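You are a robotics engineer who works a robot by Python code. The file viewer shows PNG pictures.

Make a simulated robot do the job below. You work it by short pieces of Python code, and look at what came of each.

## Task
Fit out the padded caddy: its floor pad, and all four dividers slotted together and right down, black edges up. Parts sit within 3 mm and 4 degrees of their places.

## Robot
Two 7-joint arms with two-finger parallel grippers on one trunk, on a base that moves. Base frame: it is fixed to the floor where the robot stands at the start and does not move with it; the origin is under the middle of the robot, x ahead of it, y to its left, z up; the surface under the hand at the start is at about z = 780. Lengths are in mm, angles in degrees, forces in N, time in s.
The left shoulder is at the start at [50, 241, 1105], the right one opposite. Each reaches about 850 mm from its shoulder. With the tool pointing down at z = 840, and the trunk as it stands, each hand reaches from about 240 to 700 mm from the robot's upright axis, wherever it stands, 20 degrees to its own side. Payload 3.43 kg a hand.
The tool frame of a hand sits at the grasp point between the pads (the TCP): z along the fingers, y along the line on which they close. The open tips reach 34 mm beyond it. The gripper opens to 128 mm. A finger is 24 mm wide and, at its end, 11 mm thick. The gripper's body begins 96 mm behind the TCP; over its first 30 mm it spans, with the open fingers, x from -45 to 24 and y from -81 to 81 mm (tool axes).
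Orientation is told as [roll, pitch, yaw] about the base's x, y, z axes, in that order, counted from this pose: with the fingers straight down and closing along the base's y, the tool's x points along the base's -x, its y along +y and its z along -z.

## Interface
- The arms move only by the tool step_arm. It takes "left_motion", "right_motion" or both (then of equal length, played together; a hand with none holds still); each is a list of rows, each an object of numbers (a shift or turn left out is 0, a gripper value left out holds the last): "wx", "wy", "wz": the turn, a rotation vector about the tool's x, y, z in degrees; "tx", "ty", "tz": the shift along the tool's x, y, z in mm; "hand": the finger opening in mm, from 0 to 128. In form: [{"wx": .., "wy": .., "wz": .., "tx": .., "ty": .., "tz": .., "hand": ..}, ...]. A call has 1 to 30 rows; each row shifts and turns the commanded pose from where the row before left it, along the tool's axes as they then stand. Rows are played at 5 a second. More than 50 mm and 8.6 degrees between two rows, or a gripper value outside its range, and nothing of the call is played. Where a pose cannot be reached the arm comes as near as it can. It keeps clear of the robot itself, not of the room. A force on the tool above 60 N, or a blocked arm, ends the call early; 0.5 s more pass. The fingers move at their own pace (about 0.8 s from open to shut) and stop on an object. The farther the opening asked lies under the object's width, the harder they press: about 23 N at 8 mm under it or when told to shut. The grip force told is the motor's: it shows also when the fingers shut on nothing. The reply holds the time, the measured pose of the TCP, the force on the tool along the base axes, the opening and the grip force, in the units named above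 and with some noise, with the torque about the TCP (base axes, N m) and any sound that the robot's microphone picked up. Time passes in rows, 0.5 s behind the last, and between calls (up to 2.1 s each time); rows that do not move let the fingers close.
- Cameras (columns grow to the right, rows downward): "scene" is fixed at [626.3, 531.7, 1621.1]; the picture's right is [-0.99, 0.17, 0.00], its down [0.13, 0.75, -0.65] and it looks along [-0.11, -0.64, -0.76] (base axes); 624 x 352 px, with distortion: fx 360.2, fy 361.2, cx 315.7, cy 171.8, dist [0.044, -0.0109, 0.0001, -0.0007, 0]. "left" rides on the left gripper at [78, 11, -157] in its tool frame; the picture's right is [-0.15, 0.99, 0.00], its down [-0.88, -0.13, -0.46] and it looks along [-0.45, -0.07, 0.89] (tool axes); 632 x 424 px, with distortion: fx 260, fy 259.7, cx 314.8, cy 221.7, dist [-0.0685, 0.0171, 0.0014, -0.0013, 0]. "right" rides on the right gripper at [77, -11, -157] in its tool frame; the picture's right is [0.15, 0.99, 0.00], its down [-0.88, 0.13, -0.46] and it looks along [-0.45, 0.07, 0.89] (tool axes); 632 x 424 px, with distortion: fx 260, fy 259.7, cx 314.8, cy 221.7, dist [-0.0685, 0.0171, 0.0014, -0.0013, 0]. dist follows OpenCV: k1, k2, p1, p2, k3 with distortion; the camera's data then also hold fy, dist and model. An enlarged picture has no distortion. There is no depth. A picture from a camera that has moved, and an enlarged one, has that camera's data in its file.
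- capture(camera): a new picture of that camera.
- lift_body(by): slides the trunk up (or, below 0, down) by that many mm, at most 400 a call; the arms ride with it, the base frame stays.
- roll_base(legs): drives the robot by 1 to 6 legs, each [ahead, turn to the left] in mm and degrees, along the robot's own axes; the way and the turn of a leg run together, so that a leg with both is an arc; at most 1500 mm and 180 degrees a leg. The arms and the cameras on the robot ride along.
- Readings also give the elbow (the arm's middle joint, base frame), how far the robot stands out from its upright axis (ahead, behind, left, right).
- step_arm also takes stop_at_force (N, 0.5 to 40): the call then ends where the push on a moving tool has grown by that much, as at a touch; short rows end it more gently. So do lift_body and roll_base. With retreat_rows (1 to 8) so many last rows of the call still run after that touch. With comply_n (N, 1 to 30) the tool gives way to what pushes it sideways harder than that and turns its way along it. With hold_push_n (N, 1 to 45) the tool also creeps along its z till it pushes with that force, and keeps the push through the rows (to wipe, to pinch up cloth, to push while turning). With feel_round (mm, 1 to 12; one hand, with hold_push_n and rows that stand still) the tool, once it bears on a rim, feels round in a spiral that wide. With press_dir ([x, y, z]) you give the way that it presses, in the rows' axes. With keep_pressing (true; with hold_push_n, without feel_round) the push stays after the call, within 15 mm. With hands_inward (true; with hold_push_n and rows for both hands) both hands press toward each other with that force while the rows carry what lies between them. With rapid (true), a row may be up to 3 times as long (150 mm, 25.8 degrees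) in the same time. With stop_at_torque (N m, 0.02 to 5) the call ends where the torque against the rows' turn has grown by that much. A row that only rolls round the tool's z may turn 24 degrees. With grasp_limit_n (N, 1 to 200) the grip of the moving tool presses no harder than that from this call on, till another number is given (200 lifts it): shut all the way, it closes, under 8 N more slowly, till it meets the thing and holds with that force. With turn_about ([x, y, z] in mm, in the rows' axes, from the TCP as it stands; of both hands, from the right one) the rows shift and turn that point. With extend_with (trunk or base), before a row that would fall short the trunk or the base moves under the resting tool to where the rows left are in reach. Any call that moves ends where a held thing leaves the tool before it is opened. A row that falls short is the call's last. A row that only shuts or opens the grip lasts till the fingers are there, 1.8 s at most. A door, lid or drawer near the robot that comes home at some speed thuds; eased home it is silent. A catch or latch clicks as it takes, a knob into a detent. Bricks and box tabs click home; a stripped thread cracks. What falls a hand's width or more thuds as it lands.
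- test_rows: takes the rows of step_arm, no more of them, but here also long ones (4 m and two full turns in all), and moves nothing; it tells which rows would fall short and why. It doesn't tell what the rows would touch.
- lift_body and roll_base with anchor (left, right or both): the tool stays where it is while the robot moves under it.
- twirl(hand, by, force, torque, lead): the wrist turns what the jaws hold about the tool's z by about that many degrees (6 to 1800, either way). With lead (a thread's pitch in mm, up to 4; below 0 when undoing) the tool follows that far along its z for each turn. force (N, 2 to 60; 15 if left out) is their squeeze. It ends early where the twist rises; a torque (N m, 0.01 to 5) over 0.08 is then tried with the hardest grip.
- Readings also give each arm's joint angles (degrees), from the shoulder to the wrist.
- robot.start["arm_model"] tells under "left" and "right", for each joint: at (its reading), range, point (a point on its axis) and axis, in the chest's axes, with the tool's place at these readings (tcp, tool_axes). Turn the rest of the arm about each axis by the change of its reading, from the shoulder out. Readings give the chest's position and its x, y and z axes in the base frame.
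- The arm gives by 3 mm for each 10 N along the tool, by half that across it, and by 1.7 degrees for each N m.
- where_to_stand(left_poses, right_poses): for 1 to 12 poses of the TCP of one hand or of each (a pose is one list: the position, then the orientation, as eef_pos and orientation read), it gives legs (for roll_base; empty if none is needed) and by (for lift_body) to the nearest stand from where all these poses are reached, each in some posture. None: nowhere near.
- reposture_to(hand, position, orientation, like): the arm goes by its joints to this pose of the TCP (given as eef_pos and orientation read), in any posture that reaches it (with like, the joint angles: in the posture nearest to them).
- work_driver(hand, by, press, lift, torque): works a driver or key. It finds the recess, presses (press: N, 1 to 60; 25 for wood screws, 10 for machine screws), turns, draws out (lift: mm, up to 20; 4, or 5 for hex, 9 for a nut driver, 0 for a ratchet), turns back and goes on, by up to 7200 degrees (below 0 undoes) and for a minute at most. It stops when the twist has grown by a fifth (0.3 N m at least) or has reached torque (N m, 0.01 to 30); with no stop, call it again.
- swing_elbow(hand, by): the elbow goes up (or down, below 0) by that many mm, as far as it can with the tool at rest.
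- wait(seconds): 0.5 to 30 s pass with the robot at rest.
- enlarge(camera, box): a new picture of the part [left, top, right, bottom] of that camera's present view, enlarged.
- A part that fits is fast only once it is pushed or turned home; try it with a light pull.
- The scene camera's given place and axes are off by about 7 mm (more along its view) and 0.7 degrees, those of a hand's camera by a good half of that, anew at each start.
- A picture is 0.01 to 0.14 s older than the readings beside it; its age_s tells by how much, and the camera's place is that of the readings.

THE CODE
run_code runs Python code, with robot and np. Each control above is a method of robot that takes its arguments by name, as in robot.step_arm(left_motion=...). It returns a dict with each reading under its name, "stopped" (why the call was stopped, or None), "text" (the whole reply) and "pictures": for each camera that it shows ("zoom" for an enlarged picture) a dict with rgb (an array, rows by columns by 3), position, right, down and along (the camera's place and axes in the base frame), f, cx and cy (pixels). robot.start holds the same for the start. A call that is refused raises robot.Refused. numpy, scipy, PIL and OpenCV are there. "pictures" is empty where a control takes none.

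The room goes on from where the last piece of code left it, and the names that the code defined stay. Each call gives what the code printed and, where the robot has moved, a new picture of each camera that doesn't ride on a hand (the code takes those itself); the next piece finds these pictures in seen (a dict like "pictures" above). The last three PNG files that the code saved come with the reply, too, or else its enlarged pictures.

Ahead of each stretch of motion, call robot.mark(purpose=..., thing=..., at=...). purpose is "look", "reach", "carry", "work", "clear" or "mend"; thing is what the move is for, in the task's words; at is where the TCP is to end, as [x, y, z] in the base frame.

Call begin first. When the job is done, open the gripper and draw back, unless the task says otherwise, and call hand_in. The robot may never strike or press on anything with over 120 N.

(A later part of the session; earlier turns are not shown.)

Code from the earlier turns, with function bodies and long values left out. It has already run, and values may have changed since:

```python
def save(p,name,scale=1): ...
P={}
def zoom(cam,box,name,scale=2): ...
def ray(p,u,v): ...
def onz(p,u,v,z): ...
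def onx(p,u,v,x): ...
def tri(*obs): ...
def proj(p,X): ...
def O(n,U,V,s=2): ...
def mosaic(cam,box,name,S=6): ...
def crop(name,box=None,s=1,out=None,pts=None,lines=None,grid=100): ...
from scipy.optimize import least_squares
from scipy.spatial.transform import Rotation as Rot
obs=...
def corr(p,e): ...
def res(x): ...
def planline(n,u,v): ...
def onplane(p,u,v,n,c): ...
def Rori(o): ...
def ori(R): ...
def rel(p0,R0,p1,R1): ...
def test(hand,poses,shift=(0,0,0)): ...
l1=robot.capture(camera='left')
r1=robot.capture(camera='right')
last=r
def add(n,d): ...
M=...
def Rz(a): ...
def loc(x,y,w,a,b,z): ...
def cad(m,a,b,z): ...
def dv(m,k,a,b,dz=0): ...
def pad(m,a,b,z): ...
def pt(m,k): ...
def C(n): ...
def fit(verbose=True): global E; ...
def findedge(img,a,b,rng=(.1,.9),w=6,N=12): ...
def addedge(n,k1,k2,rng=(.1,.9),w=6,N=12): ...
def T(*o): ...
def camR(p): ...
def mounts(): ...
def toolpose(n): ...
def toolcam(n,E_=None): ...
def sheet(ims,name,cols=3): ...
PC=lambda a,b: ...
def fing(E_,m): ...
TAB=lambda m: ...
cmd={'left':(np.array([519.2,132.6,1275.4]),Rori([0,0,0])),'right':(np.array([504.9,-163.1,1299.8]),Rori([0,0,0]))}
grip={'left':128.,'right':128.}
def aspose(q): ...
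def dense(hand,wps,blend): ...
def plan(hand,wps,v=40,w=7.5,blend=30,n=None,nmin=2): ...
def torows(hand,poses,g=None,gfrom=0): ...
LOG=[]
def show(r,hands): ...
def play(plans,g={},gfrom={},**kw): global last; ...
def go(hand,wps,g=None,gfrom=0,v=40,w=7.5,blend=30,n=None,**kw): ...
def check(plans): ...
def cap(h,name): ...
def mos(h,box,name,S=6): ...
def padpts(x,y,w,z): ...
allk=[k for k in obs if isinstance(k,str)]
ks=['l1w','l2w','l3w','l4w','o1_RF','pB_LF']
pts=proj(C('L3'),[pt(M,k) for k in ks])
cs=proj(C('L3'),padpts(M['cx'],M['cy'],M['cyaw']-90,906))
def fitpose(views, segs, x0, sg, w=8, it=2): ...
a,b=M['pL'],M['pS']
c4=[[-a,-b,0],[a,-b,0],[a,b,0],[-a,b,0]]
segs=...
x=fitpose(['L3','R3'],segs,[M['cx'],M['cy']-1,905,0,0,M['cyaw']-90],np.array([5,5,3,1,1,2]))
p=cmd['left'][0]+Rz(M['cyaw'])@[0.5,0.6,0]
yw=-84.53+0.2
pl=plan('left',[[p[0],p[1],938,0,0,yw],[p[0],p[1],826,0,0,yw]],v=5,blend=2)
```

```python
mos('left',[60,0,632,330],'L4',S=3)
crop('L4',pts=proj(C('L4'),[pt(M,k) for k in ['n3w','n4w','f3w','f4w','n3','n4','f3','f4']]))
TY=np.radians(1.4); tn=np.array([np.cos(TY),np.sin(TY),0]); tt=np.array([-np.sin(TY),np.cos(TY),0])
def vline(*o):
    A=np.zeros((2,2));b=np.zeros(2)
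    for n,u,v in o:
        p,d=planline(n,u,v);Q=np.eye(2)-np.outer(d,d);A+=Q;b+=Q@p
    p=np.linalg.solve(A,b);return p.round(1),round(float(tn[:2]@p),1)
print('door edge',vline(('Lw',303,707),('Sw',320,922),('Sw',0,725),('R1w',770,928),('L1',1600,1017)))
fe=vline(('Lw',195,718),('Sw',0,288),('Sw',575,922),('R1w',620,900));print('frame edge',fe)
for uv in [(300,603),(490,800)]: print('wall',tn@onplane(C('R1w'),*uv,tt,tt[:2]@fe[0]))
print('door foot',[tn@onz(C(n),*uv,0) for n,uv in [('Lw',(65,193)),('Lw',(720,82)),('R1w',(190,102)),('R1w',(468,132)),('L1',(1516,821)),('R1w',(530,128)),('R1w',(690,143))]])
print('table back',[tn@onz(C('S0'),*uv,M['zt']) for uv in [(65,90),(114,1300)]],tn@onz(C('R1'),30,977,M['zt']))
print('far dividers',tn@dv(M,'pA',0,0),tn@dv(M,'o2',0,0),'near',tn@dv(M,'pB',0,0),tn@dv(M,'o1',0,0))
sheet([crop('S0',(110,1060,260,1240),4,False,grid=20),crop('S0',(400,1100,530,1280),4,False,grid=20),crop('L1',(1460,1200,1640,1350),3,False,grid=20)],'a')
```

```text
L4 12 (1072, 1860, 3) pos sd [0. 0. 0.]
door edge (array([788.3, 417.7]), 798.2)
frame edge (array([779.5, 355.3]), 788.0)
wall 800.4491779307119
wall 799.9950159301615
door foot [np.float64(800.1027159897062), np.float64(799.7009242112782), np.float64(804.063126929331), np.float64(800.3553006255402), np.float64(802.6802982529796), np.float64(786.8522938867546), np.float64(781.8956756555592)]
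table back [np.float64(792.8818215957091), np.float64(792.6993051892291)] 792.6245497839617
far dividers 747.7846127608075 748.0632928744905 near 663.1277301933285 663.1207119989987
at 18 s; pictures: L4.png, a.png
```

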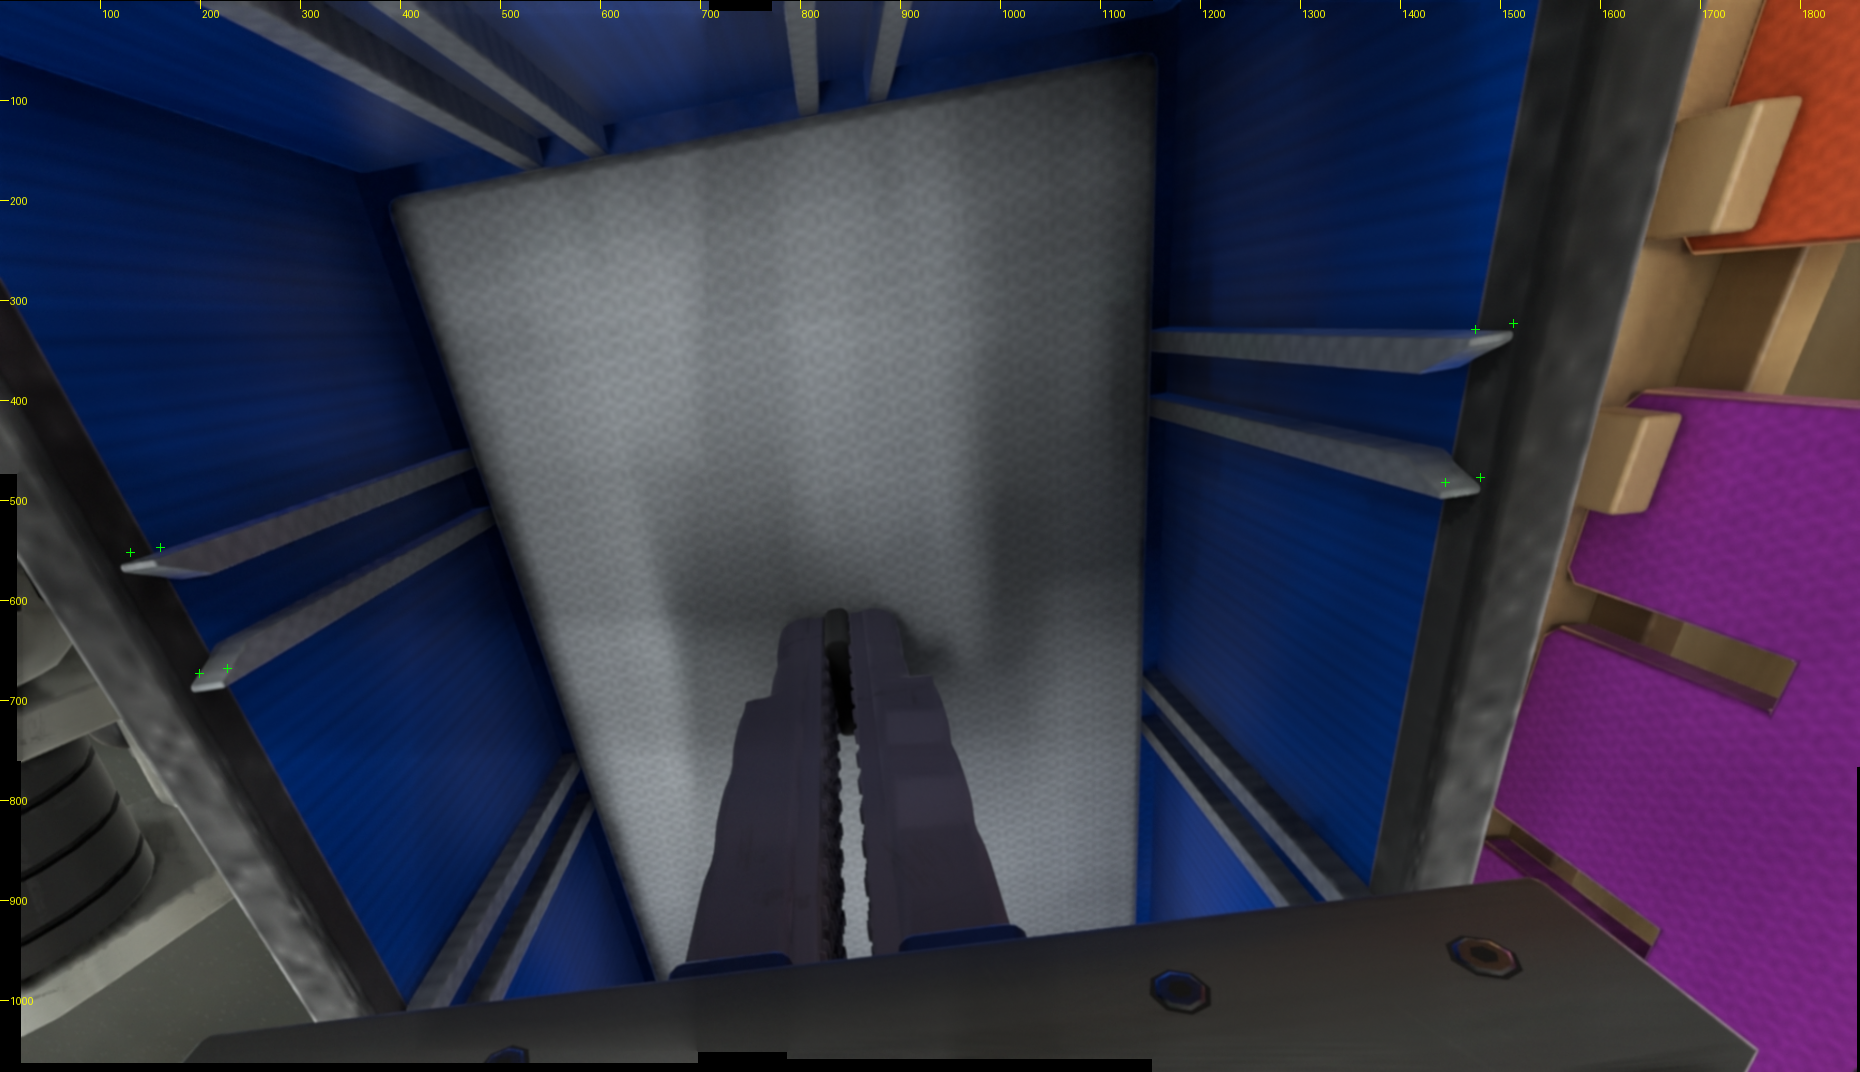

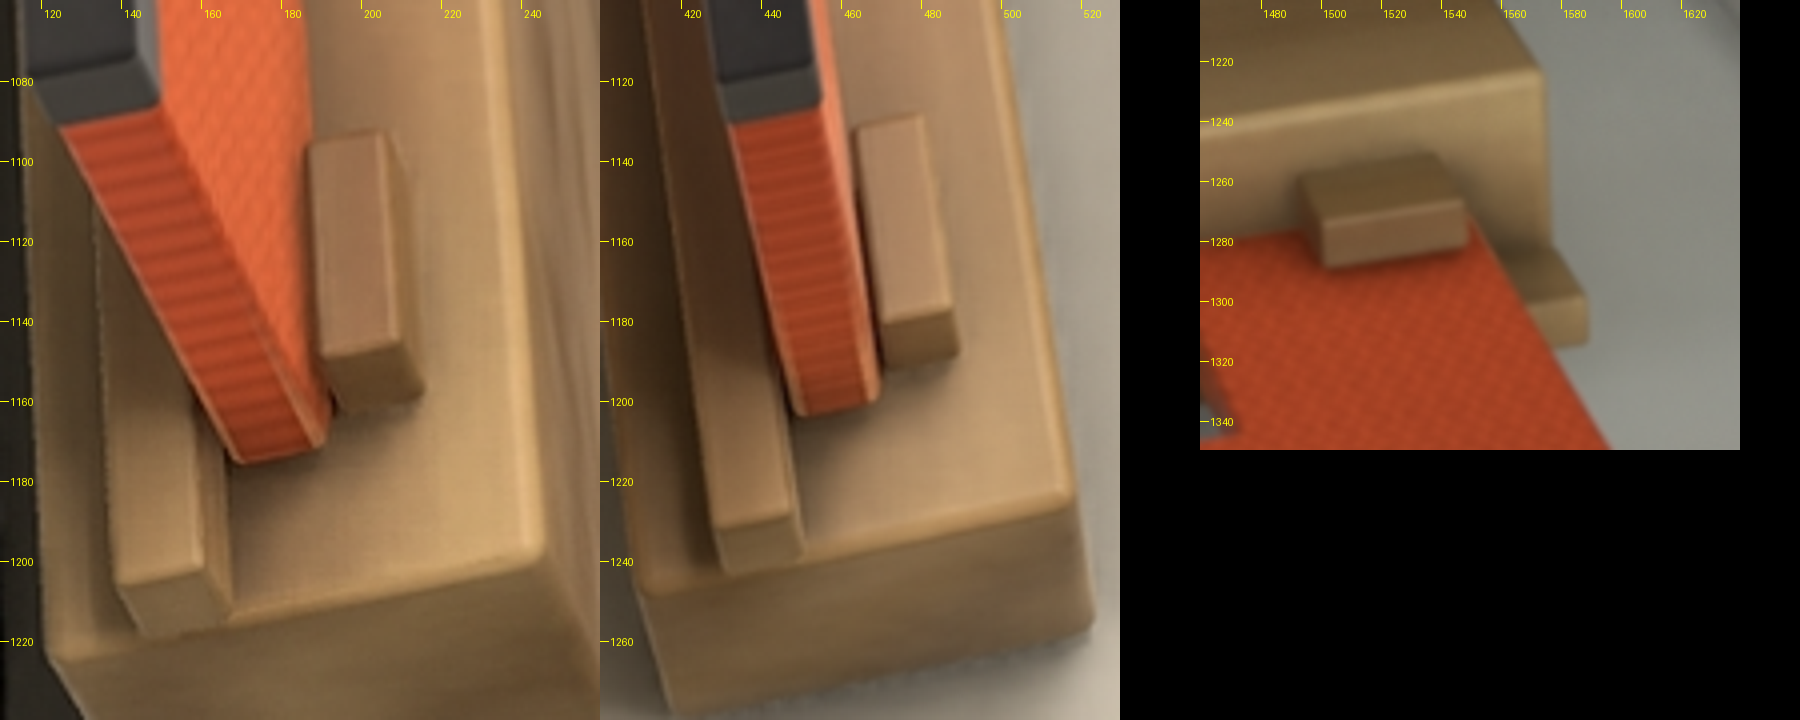

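```python
S0=C('S0')
print('rack gap far',tn@onz(S0,160,1201,919)-tn@onz(S0,190,1149,919),'near',tn@onz(S0,447.5,1228,834)-tn@onz(S0,469.5,1180.5,834))
add('L4',dict(n4w=(122,568),n3w=(192,689),f4w=(1512,335),f3w=(1478,489),n4=(156,563),n3=(223,685),f4=(1470,342),f3=(1440,495)))
def play(plans,g={},gfrom={},**kw):
    global last
    a={h+'_motion':torows(h,ps,g.get(h),gfrom.get(h,0)) for h,ps in plans.items()}
    r=robot.step_arm(**a,**kw); last=r
    for h,ps in plans.items():
        if not r['stopped']: cmd[h]=ps[-1]
        else:
            q=np.array(r[h+'_eef_pos'],float); al=[cmd[h]]+list(ps); best=None
            for (p0,R0),(p1,R1) in zip(al[:-1],al[1:]):
                d=p1-p0; t=np.clip((q-p0)@d/(d@d+1e-9),0,1); e=np.linalg.norm(p0+t*d-q)
                if best is None or e<best[0]: best=(e,p0+t*d,R0@Rot.from_rotvec(t*Rot.from_matrix(R0.T@R1).as_rotvec()).as_matrix())
            cmd[h]=best[1:]
        if h in g: grip[h]=g[h]
    LOG.append((dict(cmd),{k:v for k,v in r.items() if k!='pictures'})); show(r,plans); return r
cmd['left']=(np.array([p[0],p[1],832.3]),Rori([0,0,yw]))
def fargrip(k,b,th=7,off=4.5,depth=30,yaw=-88.6):
    R=Rot.from_rotvec(-np.radians(th)*tt).as_matrix()@Rori([0,0,yaw])
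    g=dv(M,k,-off,b,-depth/2); return g-R[:,2]*(34-depth/2),R
gA=fargrip('pA',0); hA=(gA[0]-gA[1][:,2]*48,gA[1]); print(gA[0],hA[0],ori(gA[1]))
robot.mark(purpose='clear',thing='floor pad',at=[p[0],p[1]+40,975])
pl=[cmd['left']]*3+plan('left',[[p[0],p[1],960,0,0,yw],[p[0]+20,p[1]+40,975,0,0,yw]],v=40,blend=25)
r=play({'left':pl},{'left':34})
if not r['stopped']:
    pr=plan('right',[(hA[0]-hA[1][:,2]*45,hA[1]),hA],v=40,blend=40)
    pl=plan('left',[[600,207,1030,0,0,-88.6]],v=45)
    pr=[cmd['right']]*2+pr; pl+= [pl[-1]]*(len(pr)-len(pl))
    check({'left':pl,'right':pr}); print(len(pr))
    for a_,b_ in zip(pl,pr): print(a_[0]+[0,0,236],b_[0],round(np.linalg.norm(a_[0]+[0,0,236]-b_[0])))
```

```text
rack gap far 10.270265540927085 near 9.887022861629248
[742.08 -36.51 998.16] [ 736.23  -36.65 1045.81] [  7.    0.  -88.6]
left t 21.4 pos [522.9, 2.0, 975.0] ori [0.1, -0.3, -84.7] | cmd [522.3   2.4 975. ] [  0.     0.   -84.33] | F [-0.9, -0.5, -0.2] M [-0.02, 0.05, 0.03] w 33.9 gf 0.0 J [102.8, 14.8, -97.2, 109.5, 100.5, -82.2, 8.4] chest [169.7, -0.2, 1181.4]
  >> ["left joints allow a turn about the tool's z of: [180.0, -200.0]"]
every row is in reach
17
[ 526.6    13.8  1214.06] [ 504.9 -163.1 1299.8] 198
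[ 535.24   36.53 1220.17] [ 504.9 -163.1 1299.8] 217
[ 548.19   70.62 1229.33] [ 511.06 -159.66 1294.09] 242
[ 561.14  104.72 1238.5 ] [ 523.37 -152.77 1282.68] 264
[ 574.09  138.81 1247.67] [ 541.85 -142.44 1265.55] 284
[ 587.05  172.91 1256.83] [ 560.32 -132.1  1248.43] 306
[ 595.68  195.64 1262.94] [ 578.8  -121.77 1231.31] 319
[ 600.  207. 1266.] [ 597.27 -111.44 1214.18] 323
[ 600.  207. 1266.] [ 615.75 -101.11 1197.06] 316
[ 600.  207. 1266.] [ 634.22  -90.77 1179.94] 312
[ 600.  207. 1266.] [ 652.7   -80.44 1162.82] 310
[ 600.  207. 1266.] [ 671.17  -70.11 1145.69] 310
[ 600.  207. 1266.] [ 689.65  -59.78 1128.57] 313
[ 600.  207. 1266.] [ 708.16  -49.44 1111.13] 319
[ 600.  207. 1266.] [ 726.92  -39.74 1083.06] 332
[ 600.  207. 1266.] [ 734.4   -36.85 1058.59] 347
[ 600.  207. 1266.] [ 736.23  -36.65 1045.81] 356
at 21 s; pictures: scene
```

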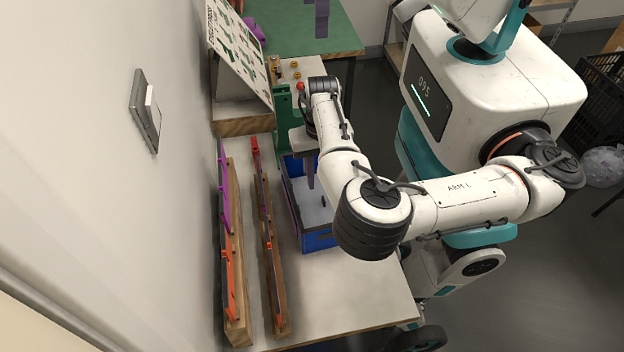

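```python
P['l1']=l1['pictures']['left'];P['l1']['cam']='left';P['r1']=r1['pictures']['right'];P['r1']['cam']='right'
print('press ring top',T(('l1',204/2,291/2),('r1',510/2,203/2)),'fork top',T(('l1',222/2,455/2),('r1',510/2,375/2)))
BODY=np.array([[x,y,z] for x in(-24,24) for y in(-65,65) for z in(-96,-160)]+[[-45,y,z] for y in(-20,20) for z in (-115,-160)]+[[58*np.cos(a),58*np.sin(a),z] for a in np.arange(0,6.28,.5) for z in(-200,-290)])
def wallgap(poses): return np.array([800.3-((p+BODY@R.T)@tn).max() for p,R in poses]).round(0)
gA=fargrip('pA',0,off=6.5); hA=(gA[0]-gA[1][:,2]*48,gA[1])
pr=plan('right',[(hA[0]-hA[1][:,2]*45,hA[1]),hA],v=40,blend=40)
pl=plan('left',[[600,207,1030,0,0,-88.6]],v=45)
pr=[cmd['right']]*2+pr; pl+= [pl[-1]]*(len(pr)-len(pl))
print(wallgap(pr),wallgap([gA]))
robot.mark(purpose='reach',thing='long purple divider',at=[float(v) for v in gA[0]])
if wallgap(pr).min()>10:
    r=play({'left':pl,'right':pr},{'right':38},{'right':2}); print(r['right_elbow'])
cap('left','l5');cap('right','r5')
mosaic('scene',[170,20,330,220],'S5',S=5);crop('S5')
```

```text
press ring top (array([ 462.4, -278.4,  929.2]), [0.4, 0.4]) fork top (array([ 593.5, -252. , 1029.5]), [1.8, 1.8])
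[242. 242. 236. 225. 208. 193. 175. 153. 131. 111.  91.  72.  55.  39.  23.  16.  14.] [9.]
left t 25.3 pos [599.9, 205.6, 1030.2] ori [0.2, -0.1, -88.7] | cmd [ 600.  207. 1030.] [  0.    0.  -88.6] | F [1.0, -0.3, 0.3] M [-0.01, 0.01, 0.01] w 33.9 gf 0.1 J [107.9, 47.7, -96.8, 108.5, 103.4, -92.3, -28.5] chest [170.8, -0.1, 1183.2]
right t 25.3 pos [735.7, -36.5, 1045.9] ori [6.8, 0.3, -88.6] | cmd [ 734.2  -36.7 1045.8] [  7.    0.  -88.6] | F [-0.2, -0.7, -0.1] M [-0.02, -0.05, -0.02] w 37.9 gf 0.0 J [118.7, 5.0, -121.5, 65.3, -56.5, 74.6, -41.8] chest [170.8, -0.1, 1183.2]
  >> ["left joints allow a turn about the tool's z of: [140.0, -200.0]", "right joints allow a turn about the tool's z of: [220.0, -130.0]"]
[497.8, -252.7, 1322.7]
S5 8 (992, 795, 3) pos sd [0. 0. 0.]
at 25 s; pictures: scene, l5.png, r5.png, S5.png
```

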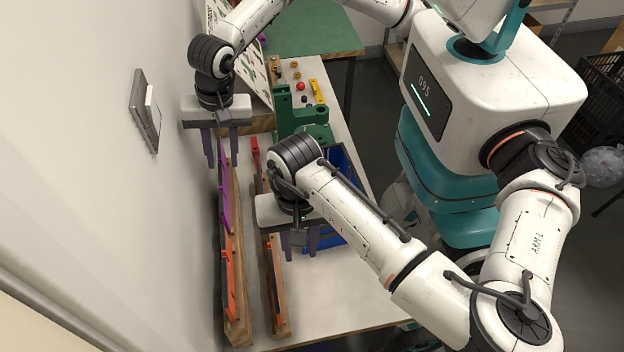

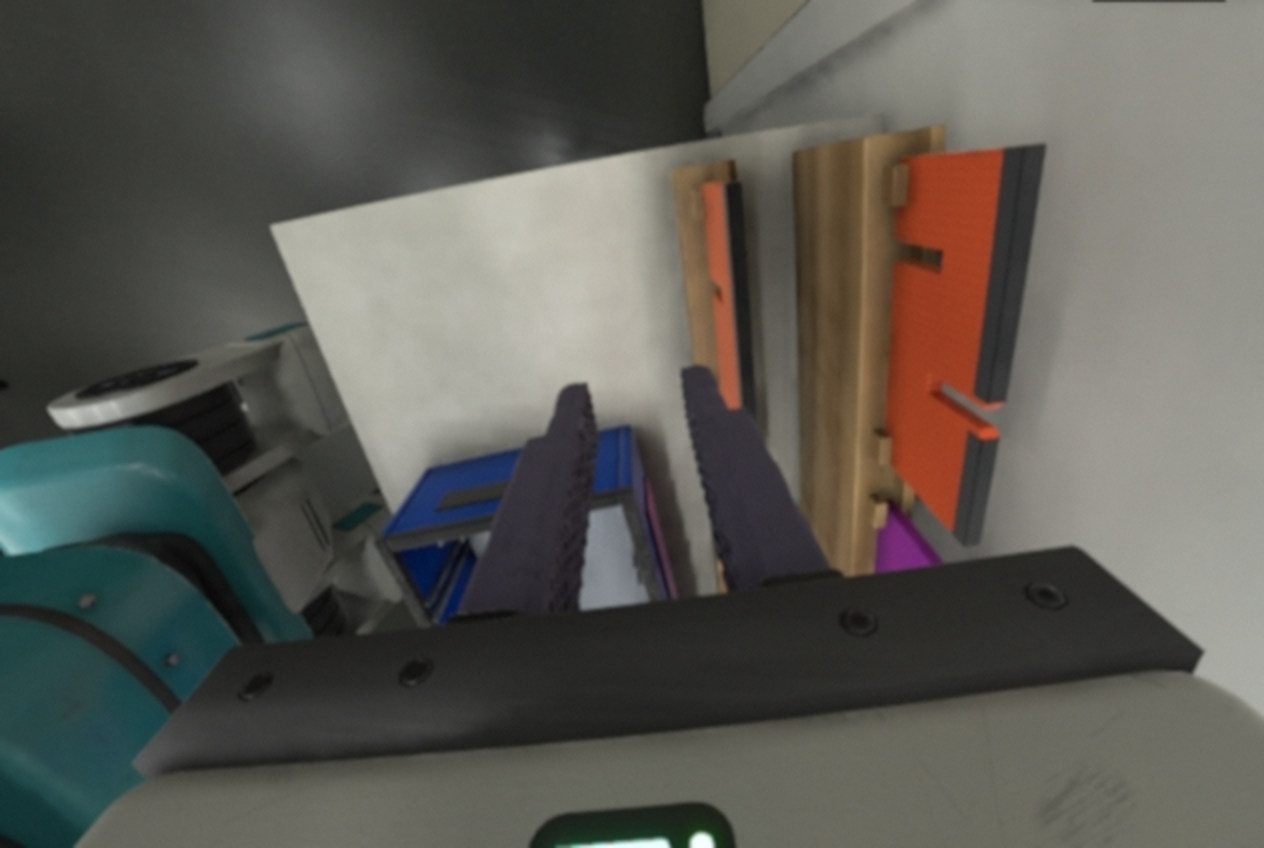

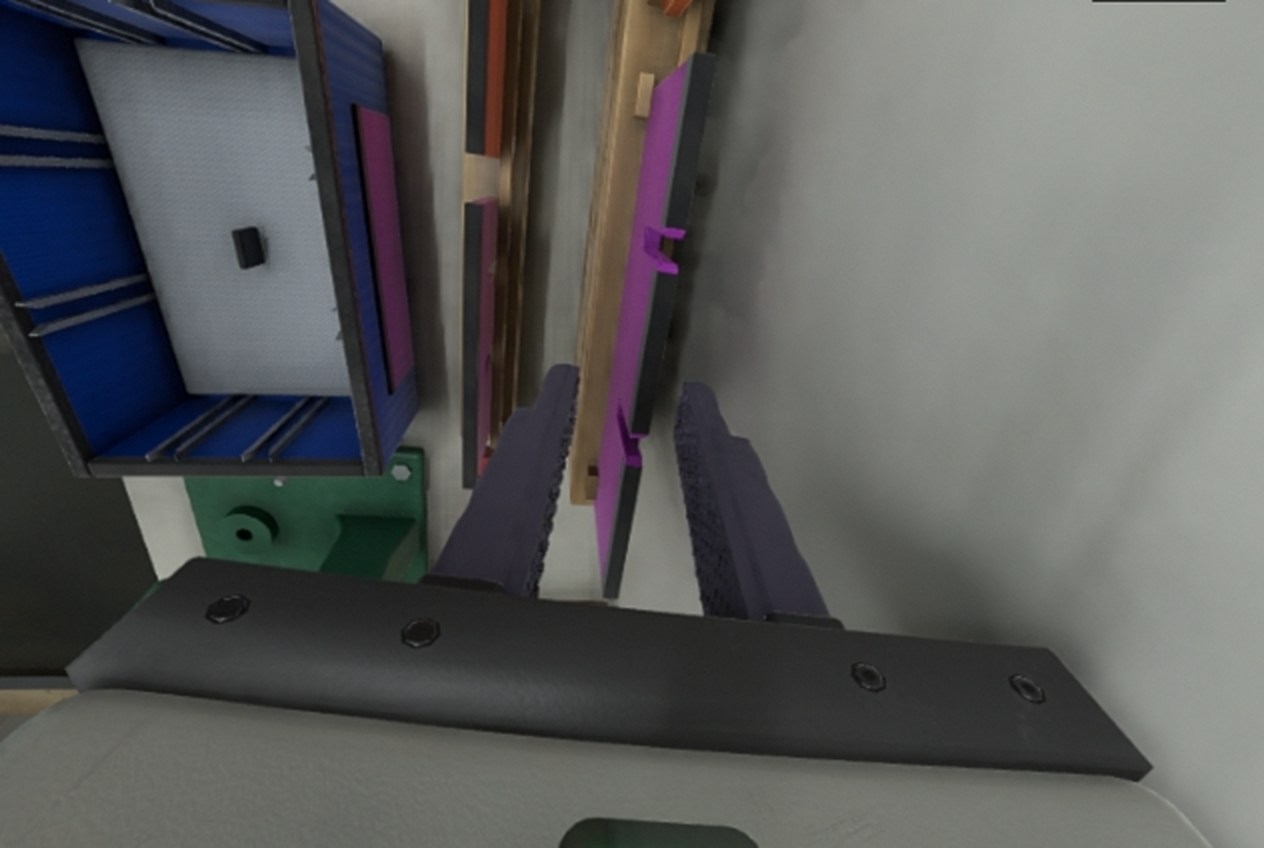

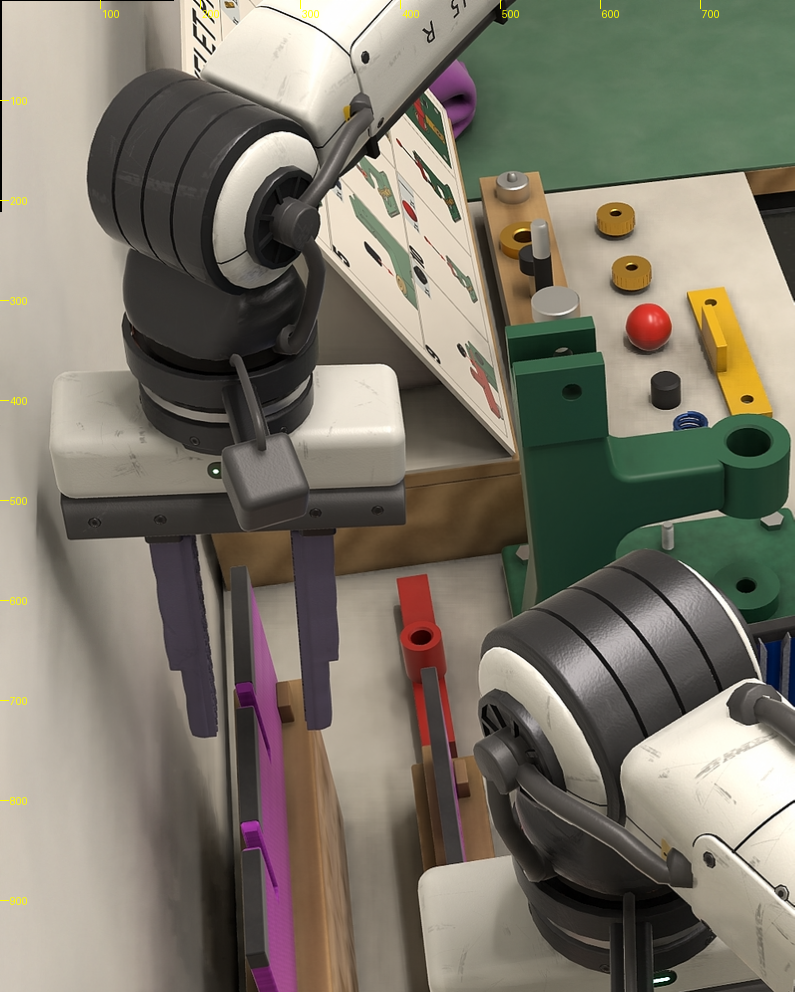

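```python
mos('right',[0,10,380,310],'R5',S=4); mos('left',[320,20,540,290],'L5',S=4)
ks=['pA_LN','pA_LF','pA_RN','pA_RF','pB_LN','pB_LF','pB_RN','pB_RF','o1_RN','o1_RF','r1w','r2w','r3w','r4w','n1w','n2w']
pts=proj(C('R5'),[pt(M,k) for k in ks]); print(dict(zip(ks,pts.round(1).tolist())))
crop('R5',pts=pts)
sheet([crop('R5',(u-50,v-40,u+50,v+40),4,False,pts=pts,grid=20) for u,v in (pts[::2]+pts[1::2])/2],'a',4)
ks=['o2_LN','o2_LF','o2_RN','o2_RF','o1_LN','o1_LF']
pts=proj(C('L5'),[pt(M,k) for k in ks]); print(dict(zip(ks,pts.round(1).tolist())))
crop('L5',pts=pts)
print(toolpose('R5')[0],ori(toolpose('R5')[1]))
```

```text
R5 12 (1292, 1642, 3) pos sd [0. 0. 0.]
L5 6 (1160, 979, 3) pos sd [0. 0. 0.]
{'pA_LN': [1491.7, 93.1], 'pA_LF': [1538.4, 103.5], 'pA_RN': [1300.8, 1221.4], 'pA_RF': [1330.2, 1222.2], 'pB_LN': [1017.9, 417.9], 'pB_LF': [1050.9, 422.9], 'pB_RN': [1016.7, 1000.2], 'pB_RF': [1042.2, 1001.6], 'o1_RN': [1017.7, 310.0], 'o1_RF': [1052.1, 315.8], 'r1w': [346.5, 944.3], 'r2w': [409.6, 944.7], 'r3w': [556.9, 945.6], 'r4w': [616.9, 946.0], 'n1w': [78.5, 673.6], 'n2w': [45.8, 607.1]}
{'o2_LN': [828.2, 236.6], 'o2_LF': [880.1, 227.3], 'o2_RN': [682.9, 1081.0], 'o2_RF': [718.0, 1076.6], 'o1_LN': [190.9, 335.9], 'o1_LF': [224.0, 330.1]}
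[ 733.97  -37.24 1045.92] [  6.75   0.35 -88.63]
at 25 s; pictures: R5.png, a.png, L5.png
```

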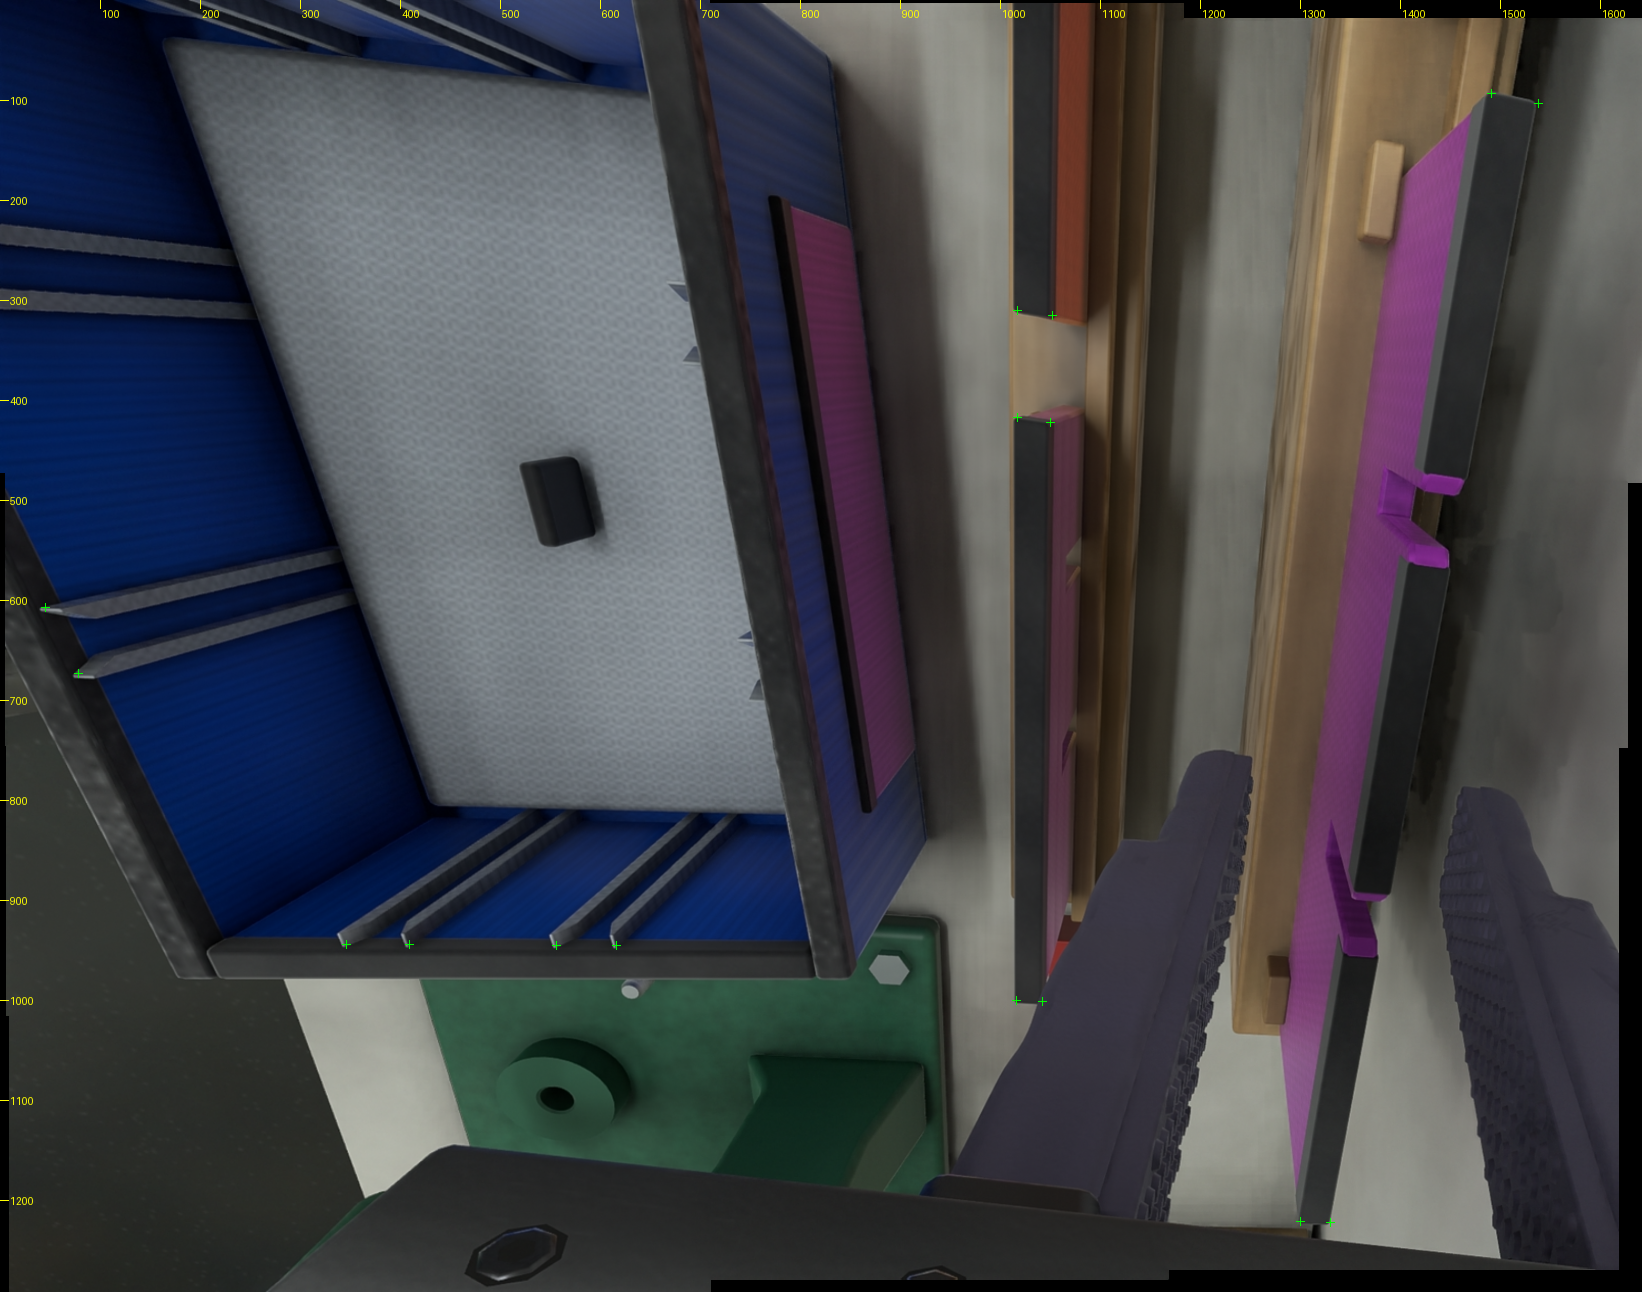

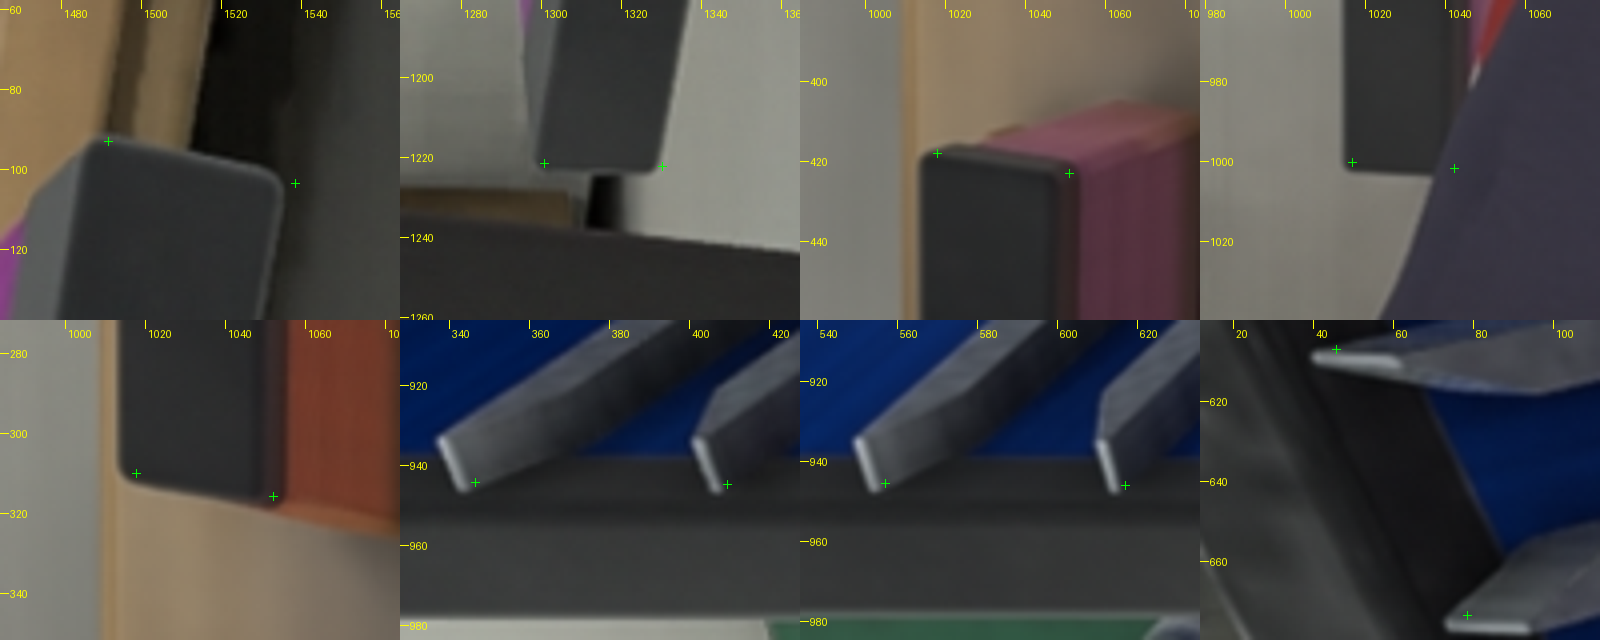

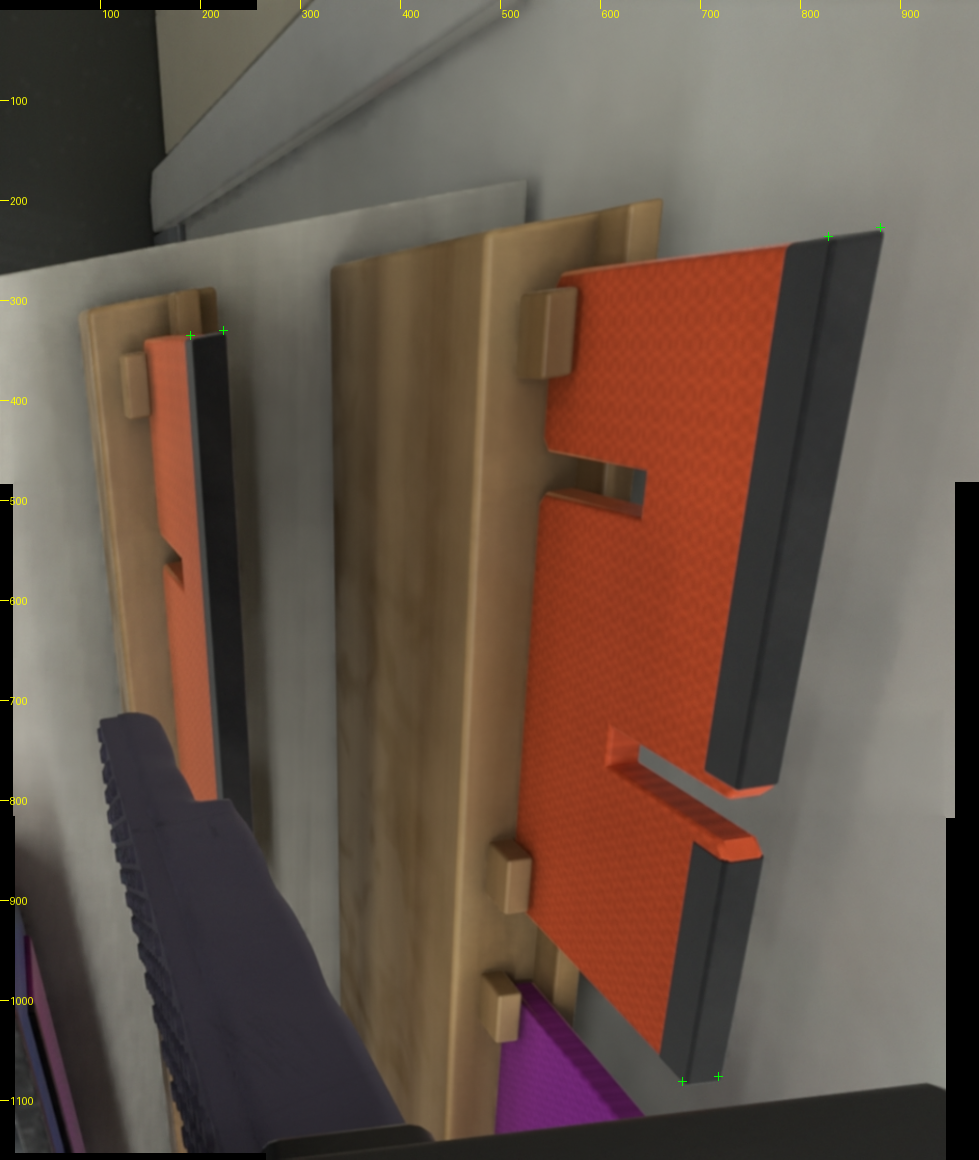

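```python
add('R5',dict(pA_LN=(1487.5,91),pA_LF=(1536,101),pA_RN=(1298.5,1223),pA_RF=(1328.5,1224.5),pB_LN=(1014,417),pB_LF=(1049,423),pB_RN=(1014.5,1002),o1_RN=(1014,311),o1_RF=(1050,317.5),r1w=(343.5,946),r2w=(407,946.5),r3w=(554.5,947),r4w=(614.5,947.5),n1w=(73.5,676),n2w=(40.5,609),n1=(94,677),n2=(61.5,610.5),r1=(338,933),r2=(402,933.5),r3=(550,934.5),r4=(611,935)))
add('L5',dict(o2_LN=(831,238),o2_LF=(884,229),o2_RN=(683,1084),o2_RF=(719,1080),o1_LN=(192,338),o1_LF=(226,332)))
fit()
def slot(n,k,uvs,a=-4):
    c0=dv(M,k,a,0); return [np.round([(tt@(q-c0)),q[2]-c0[2]],1).tolist() for q in [onplane(C(n),*uv,tn,tn@c0) for uv in uvs]]
print('pA',slot('R1','pA',[(279,1105),(302,1107),(494,1127),(518,1129)]))
print('o2',slot('L5','o2',[(647,470),(642,520),(610,727),(606,766),(548,450),(541,499)]))
print('pB',slot('L4','pB',[(1797,661),(1772,716)]),slot('L3','pB',[(1078,690),(1073,718)]))
print('o1',slot('L1','o1',[(1108,1090),(1132,1086),(1328,1051),(1353,1047)]))
gA=fargrip('pA',0,off=6.3); print(gA[0],wallgap([gA]))
robot.mark(purpose='reach',thing='long purple divider',at=[float(v) for v in gA[0]])
r=play({'right':plan('right',[gA],v=6)},stop_at_force=6)
if not r['stopped']:
    r=play({'right':[cmd['right']]*3},{'right':0})
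cap('right','r6'); mosaic('scene',[170,60,330,260],'S6',S=5);crop('S6')
```

```text
L0 pts rms 0.72 []
L1 pts rms 0.79 []
L2 pts rms 0.65 []
L3 pts rms 0.44 []
L4 pts rms 0.54 []
L5 pts rms 0.27 []
R0 pts rms 0.49 []
R1 pts rms 0.76 []
R3 pts rms 0.31 []
R5 pts rms 0.39 []
S0 pts rms 0.78 []
[[-4.79 -3.43 -4.55 -0.13  0.63  0.36]
 [-2.57 -0.76  4.76  0.21 -0.11  0.47]
 [-0.32 -1.83  5.62 -0.15  0.06  0.07]]
cx=501.49(0.3), cy=-38.41(0.3), cyaw=5.46(0.1), zr=888.40(1.1), A=84.33(0.1), B=119.33(0.1), d=4.48(0.1), a1=-39.79(0.1), a2=18.05(0.1), b1=-29.95(0.1), b2=54.94(0.1), h=8.54(0.0), t=7.86(0.1), HL=118.48(0.1), HS=83.40(0.1), zn=909.87(1.2), zf=994.90(1.2), pBx=664.52(0.3), pBy=-65.89(0.4), pBw=1.36(0.1), o1x=659.15(0.3), o1y=158.63(0.4), o1w=1.36(0.1), pAx=748.35(0.3), pAy=-36.30(0.4), pAw=1.21(0.1), o2x=743.01(0.4), o2y=195.86(0.5), o2w=1.42(0.1), zt=780.99(1.2), tcx=341.79(0.5), tcy=295.35(0.6), rkx=636.78(0.5), rky=287.31(0.5), rkz=819.45(1.3), cbx=396.08(0.5), cby=81.45(0.5), px=473.30(0.4), py=204.22(0.4), pw=1.41(0.1), pz=786.45(1.2), pL=112.56(0.2), pS=77.58(0.2), tz=811.43(1.3), tL=12.00(50.0), tS=3.00(50.0), fw=11.74(0.1), fg=64.75(0.3), fl=33.86(0.9)
pA [[-34.5, -45.2], [-25.6, -45.4], [49.3, -44.9], [58.8, -45.2]]
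o2 [[44.8, -42.4], [34.7, -42.1], [-13.1, -45.3], [-23.0, -45.2], [44.9, -85.6], [33.1, -87.4]]
pB [[45.1, -42.7], [35.1, -42.3]] [[-12.2, -43.0], [-22.1, -42.3]]
o1 [[-34.1, -41.9], [-24.9, -41.8], [50.4, -43.2], [59.8, -42.8]]
[739.74 -36.49 998.76] [9.]
right t 27.9 pos [741.7, -36.7, 999.6] ori [6.8, 0.3, -88.5] | cmd [739.7 -36.5 998.8] [  7.    0.  -88.6] | F [0.7, -0.3, 0.4] M [0.02, 0.0, 0.0] w 37.9 gf 0.0 J [114.3, 4.6, -123.0, 65.8, -59.3, 70.1, -40.8] chest [170.7, -0.0, 1183.2]
  >> ["right joints allow a turn about the tool's z of: [220.0, -130.0]"]
right t 29.1 pos [741.1, -37.5, 999.2] ori [6.6, 0.3, -88.6] | cmd [739.7 -36.5 998.8] [  7.    0.  -88.6] | F [-1.9, 0.3, -0.6] M [-0.01, 0.22, 0.0] w 6.9 gf 22.9 J [114.1, 4.5, -123.0, 65.4, -59.1, 70.5, -41.1] chest [170.6, -0.0, 1183.2]
  >> ["right joints allow a turn about the tool's z of: [220.0, -130.0]"]
S6 8 (994, 795, 3) pos sd [0. 0. 0.]
at 29 s; pictures: scene, r6.png, S6.png
```

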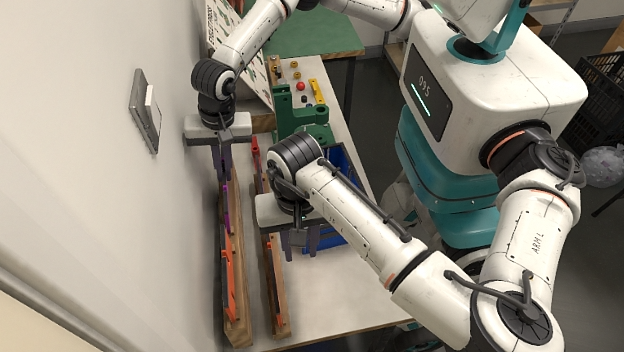

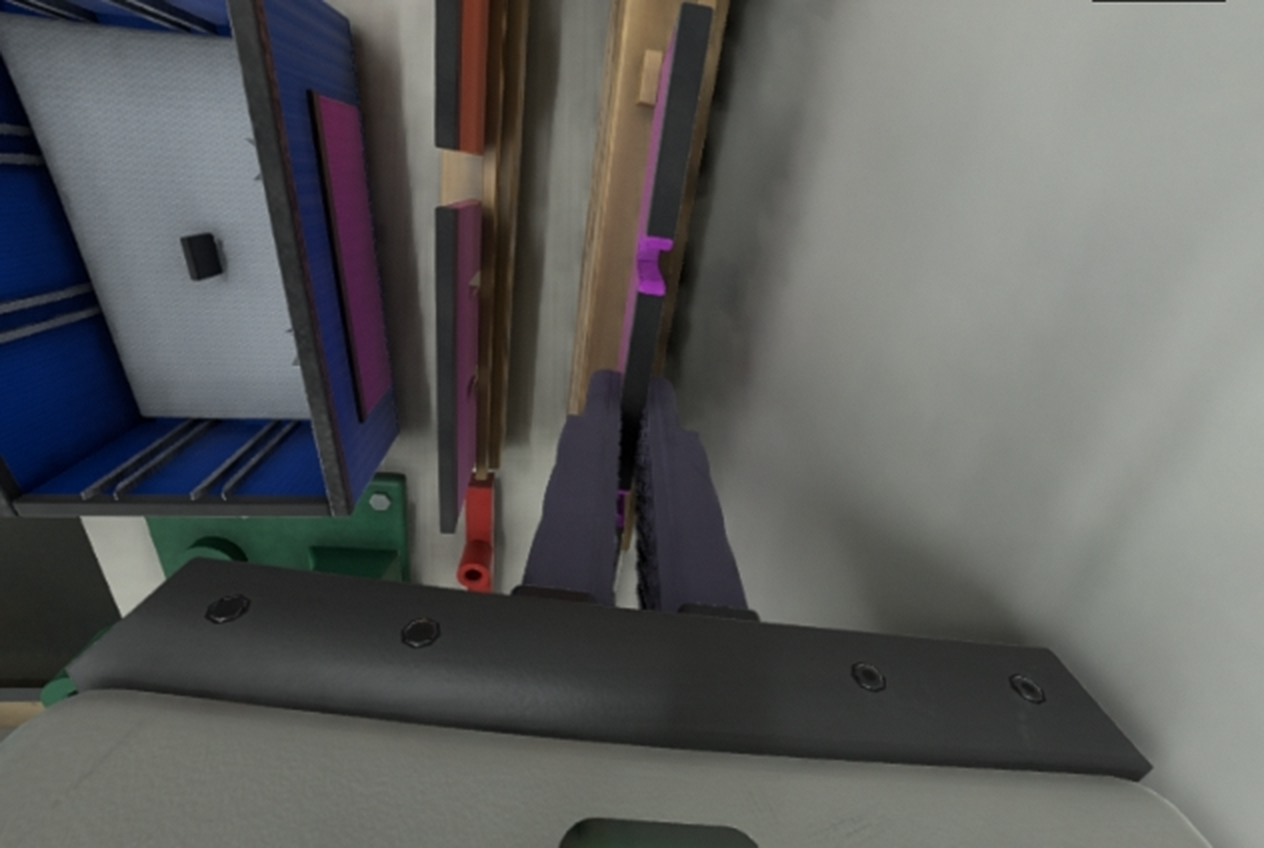

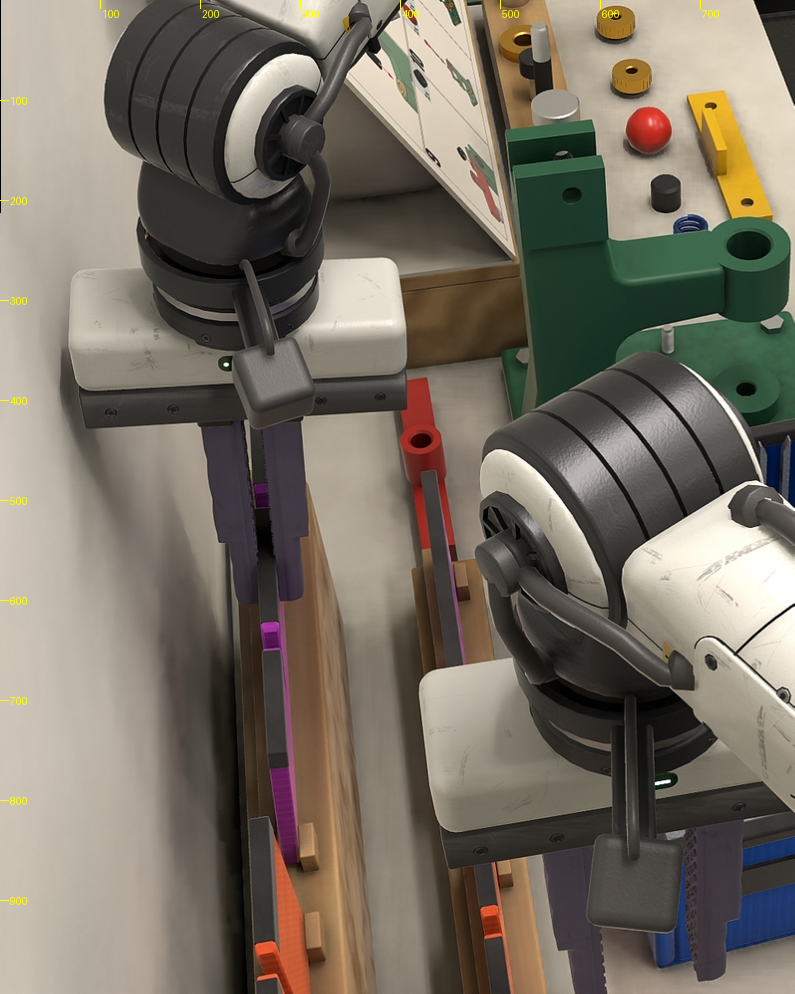

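```python
tg=cad(M,M['a1'],0,992); Rt=Rori([0,0,M['cyaw']-90])
up=(gA[0]-gA[1][:,2]*36,gA[1])
pr=plan('right',[up,(tg+[0,0,28],Rt),(tg,Rt)],v=32,blend=[14,18])
check({'right':pr}); print(len(pr),wallgap(pr)); print(np.array([p+R[:,2]*95 for p,R in pr]))
robot.mark(purpose='carry',thing='long purple divider',at=[float(tg[0]),float(tg[1]),889])
r=play({'right':pr})
cap('right','r7');cap('left','l7')
```

```text
every row is in reach
13 [ 10.  14.  40.  68.  96. 124. 153. 181. 209. 237. 265. 273. 273.]
[[750.11 -36.24 914.29]
 [746.25 -36.33 933.57]
 [717.52 -36.89 938.56]
 [686.62 -37.49 936.86]
 [655.72 -38.11 935.18]
 [624.82 -38.74 933.51]
 [593.91 -39.37 931.86]
 [563.01 -40.02 930.23]
 [532.11 -40.68 928.61]
 [501.2  -41.34 927.01]
 [470.66 -42.01 923.6 ]
 [461.88 -42.2  906.9 ]
 [461.88 -42.2  897.  ]]
right t 32.0 pos [462.5, -42.9, 992.3] ori [0.0, -0.1, -84.6] | cmd [461.9 -42.2 992. ] [  0.     0.   -84.54] | F [0.1, -0.1, -0.8] M [0.0, 0.01, 0.03] w 6.9 gf 23.2 J [134.8, 13.2, -119.8, 125.3, -57.8, 55.3, -5.5] chest [170.6, 0.3, 1182.6]
  >> ["right joints allow a turn about the tool's z of: [210.0, -180.0]"]
at 32 s; pictures: scene, r7.png, l7.png
```

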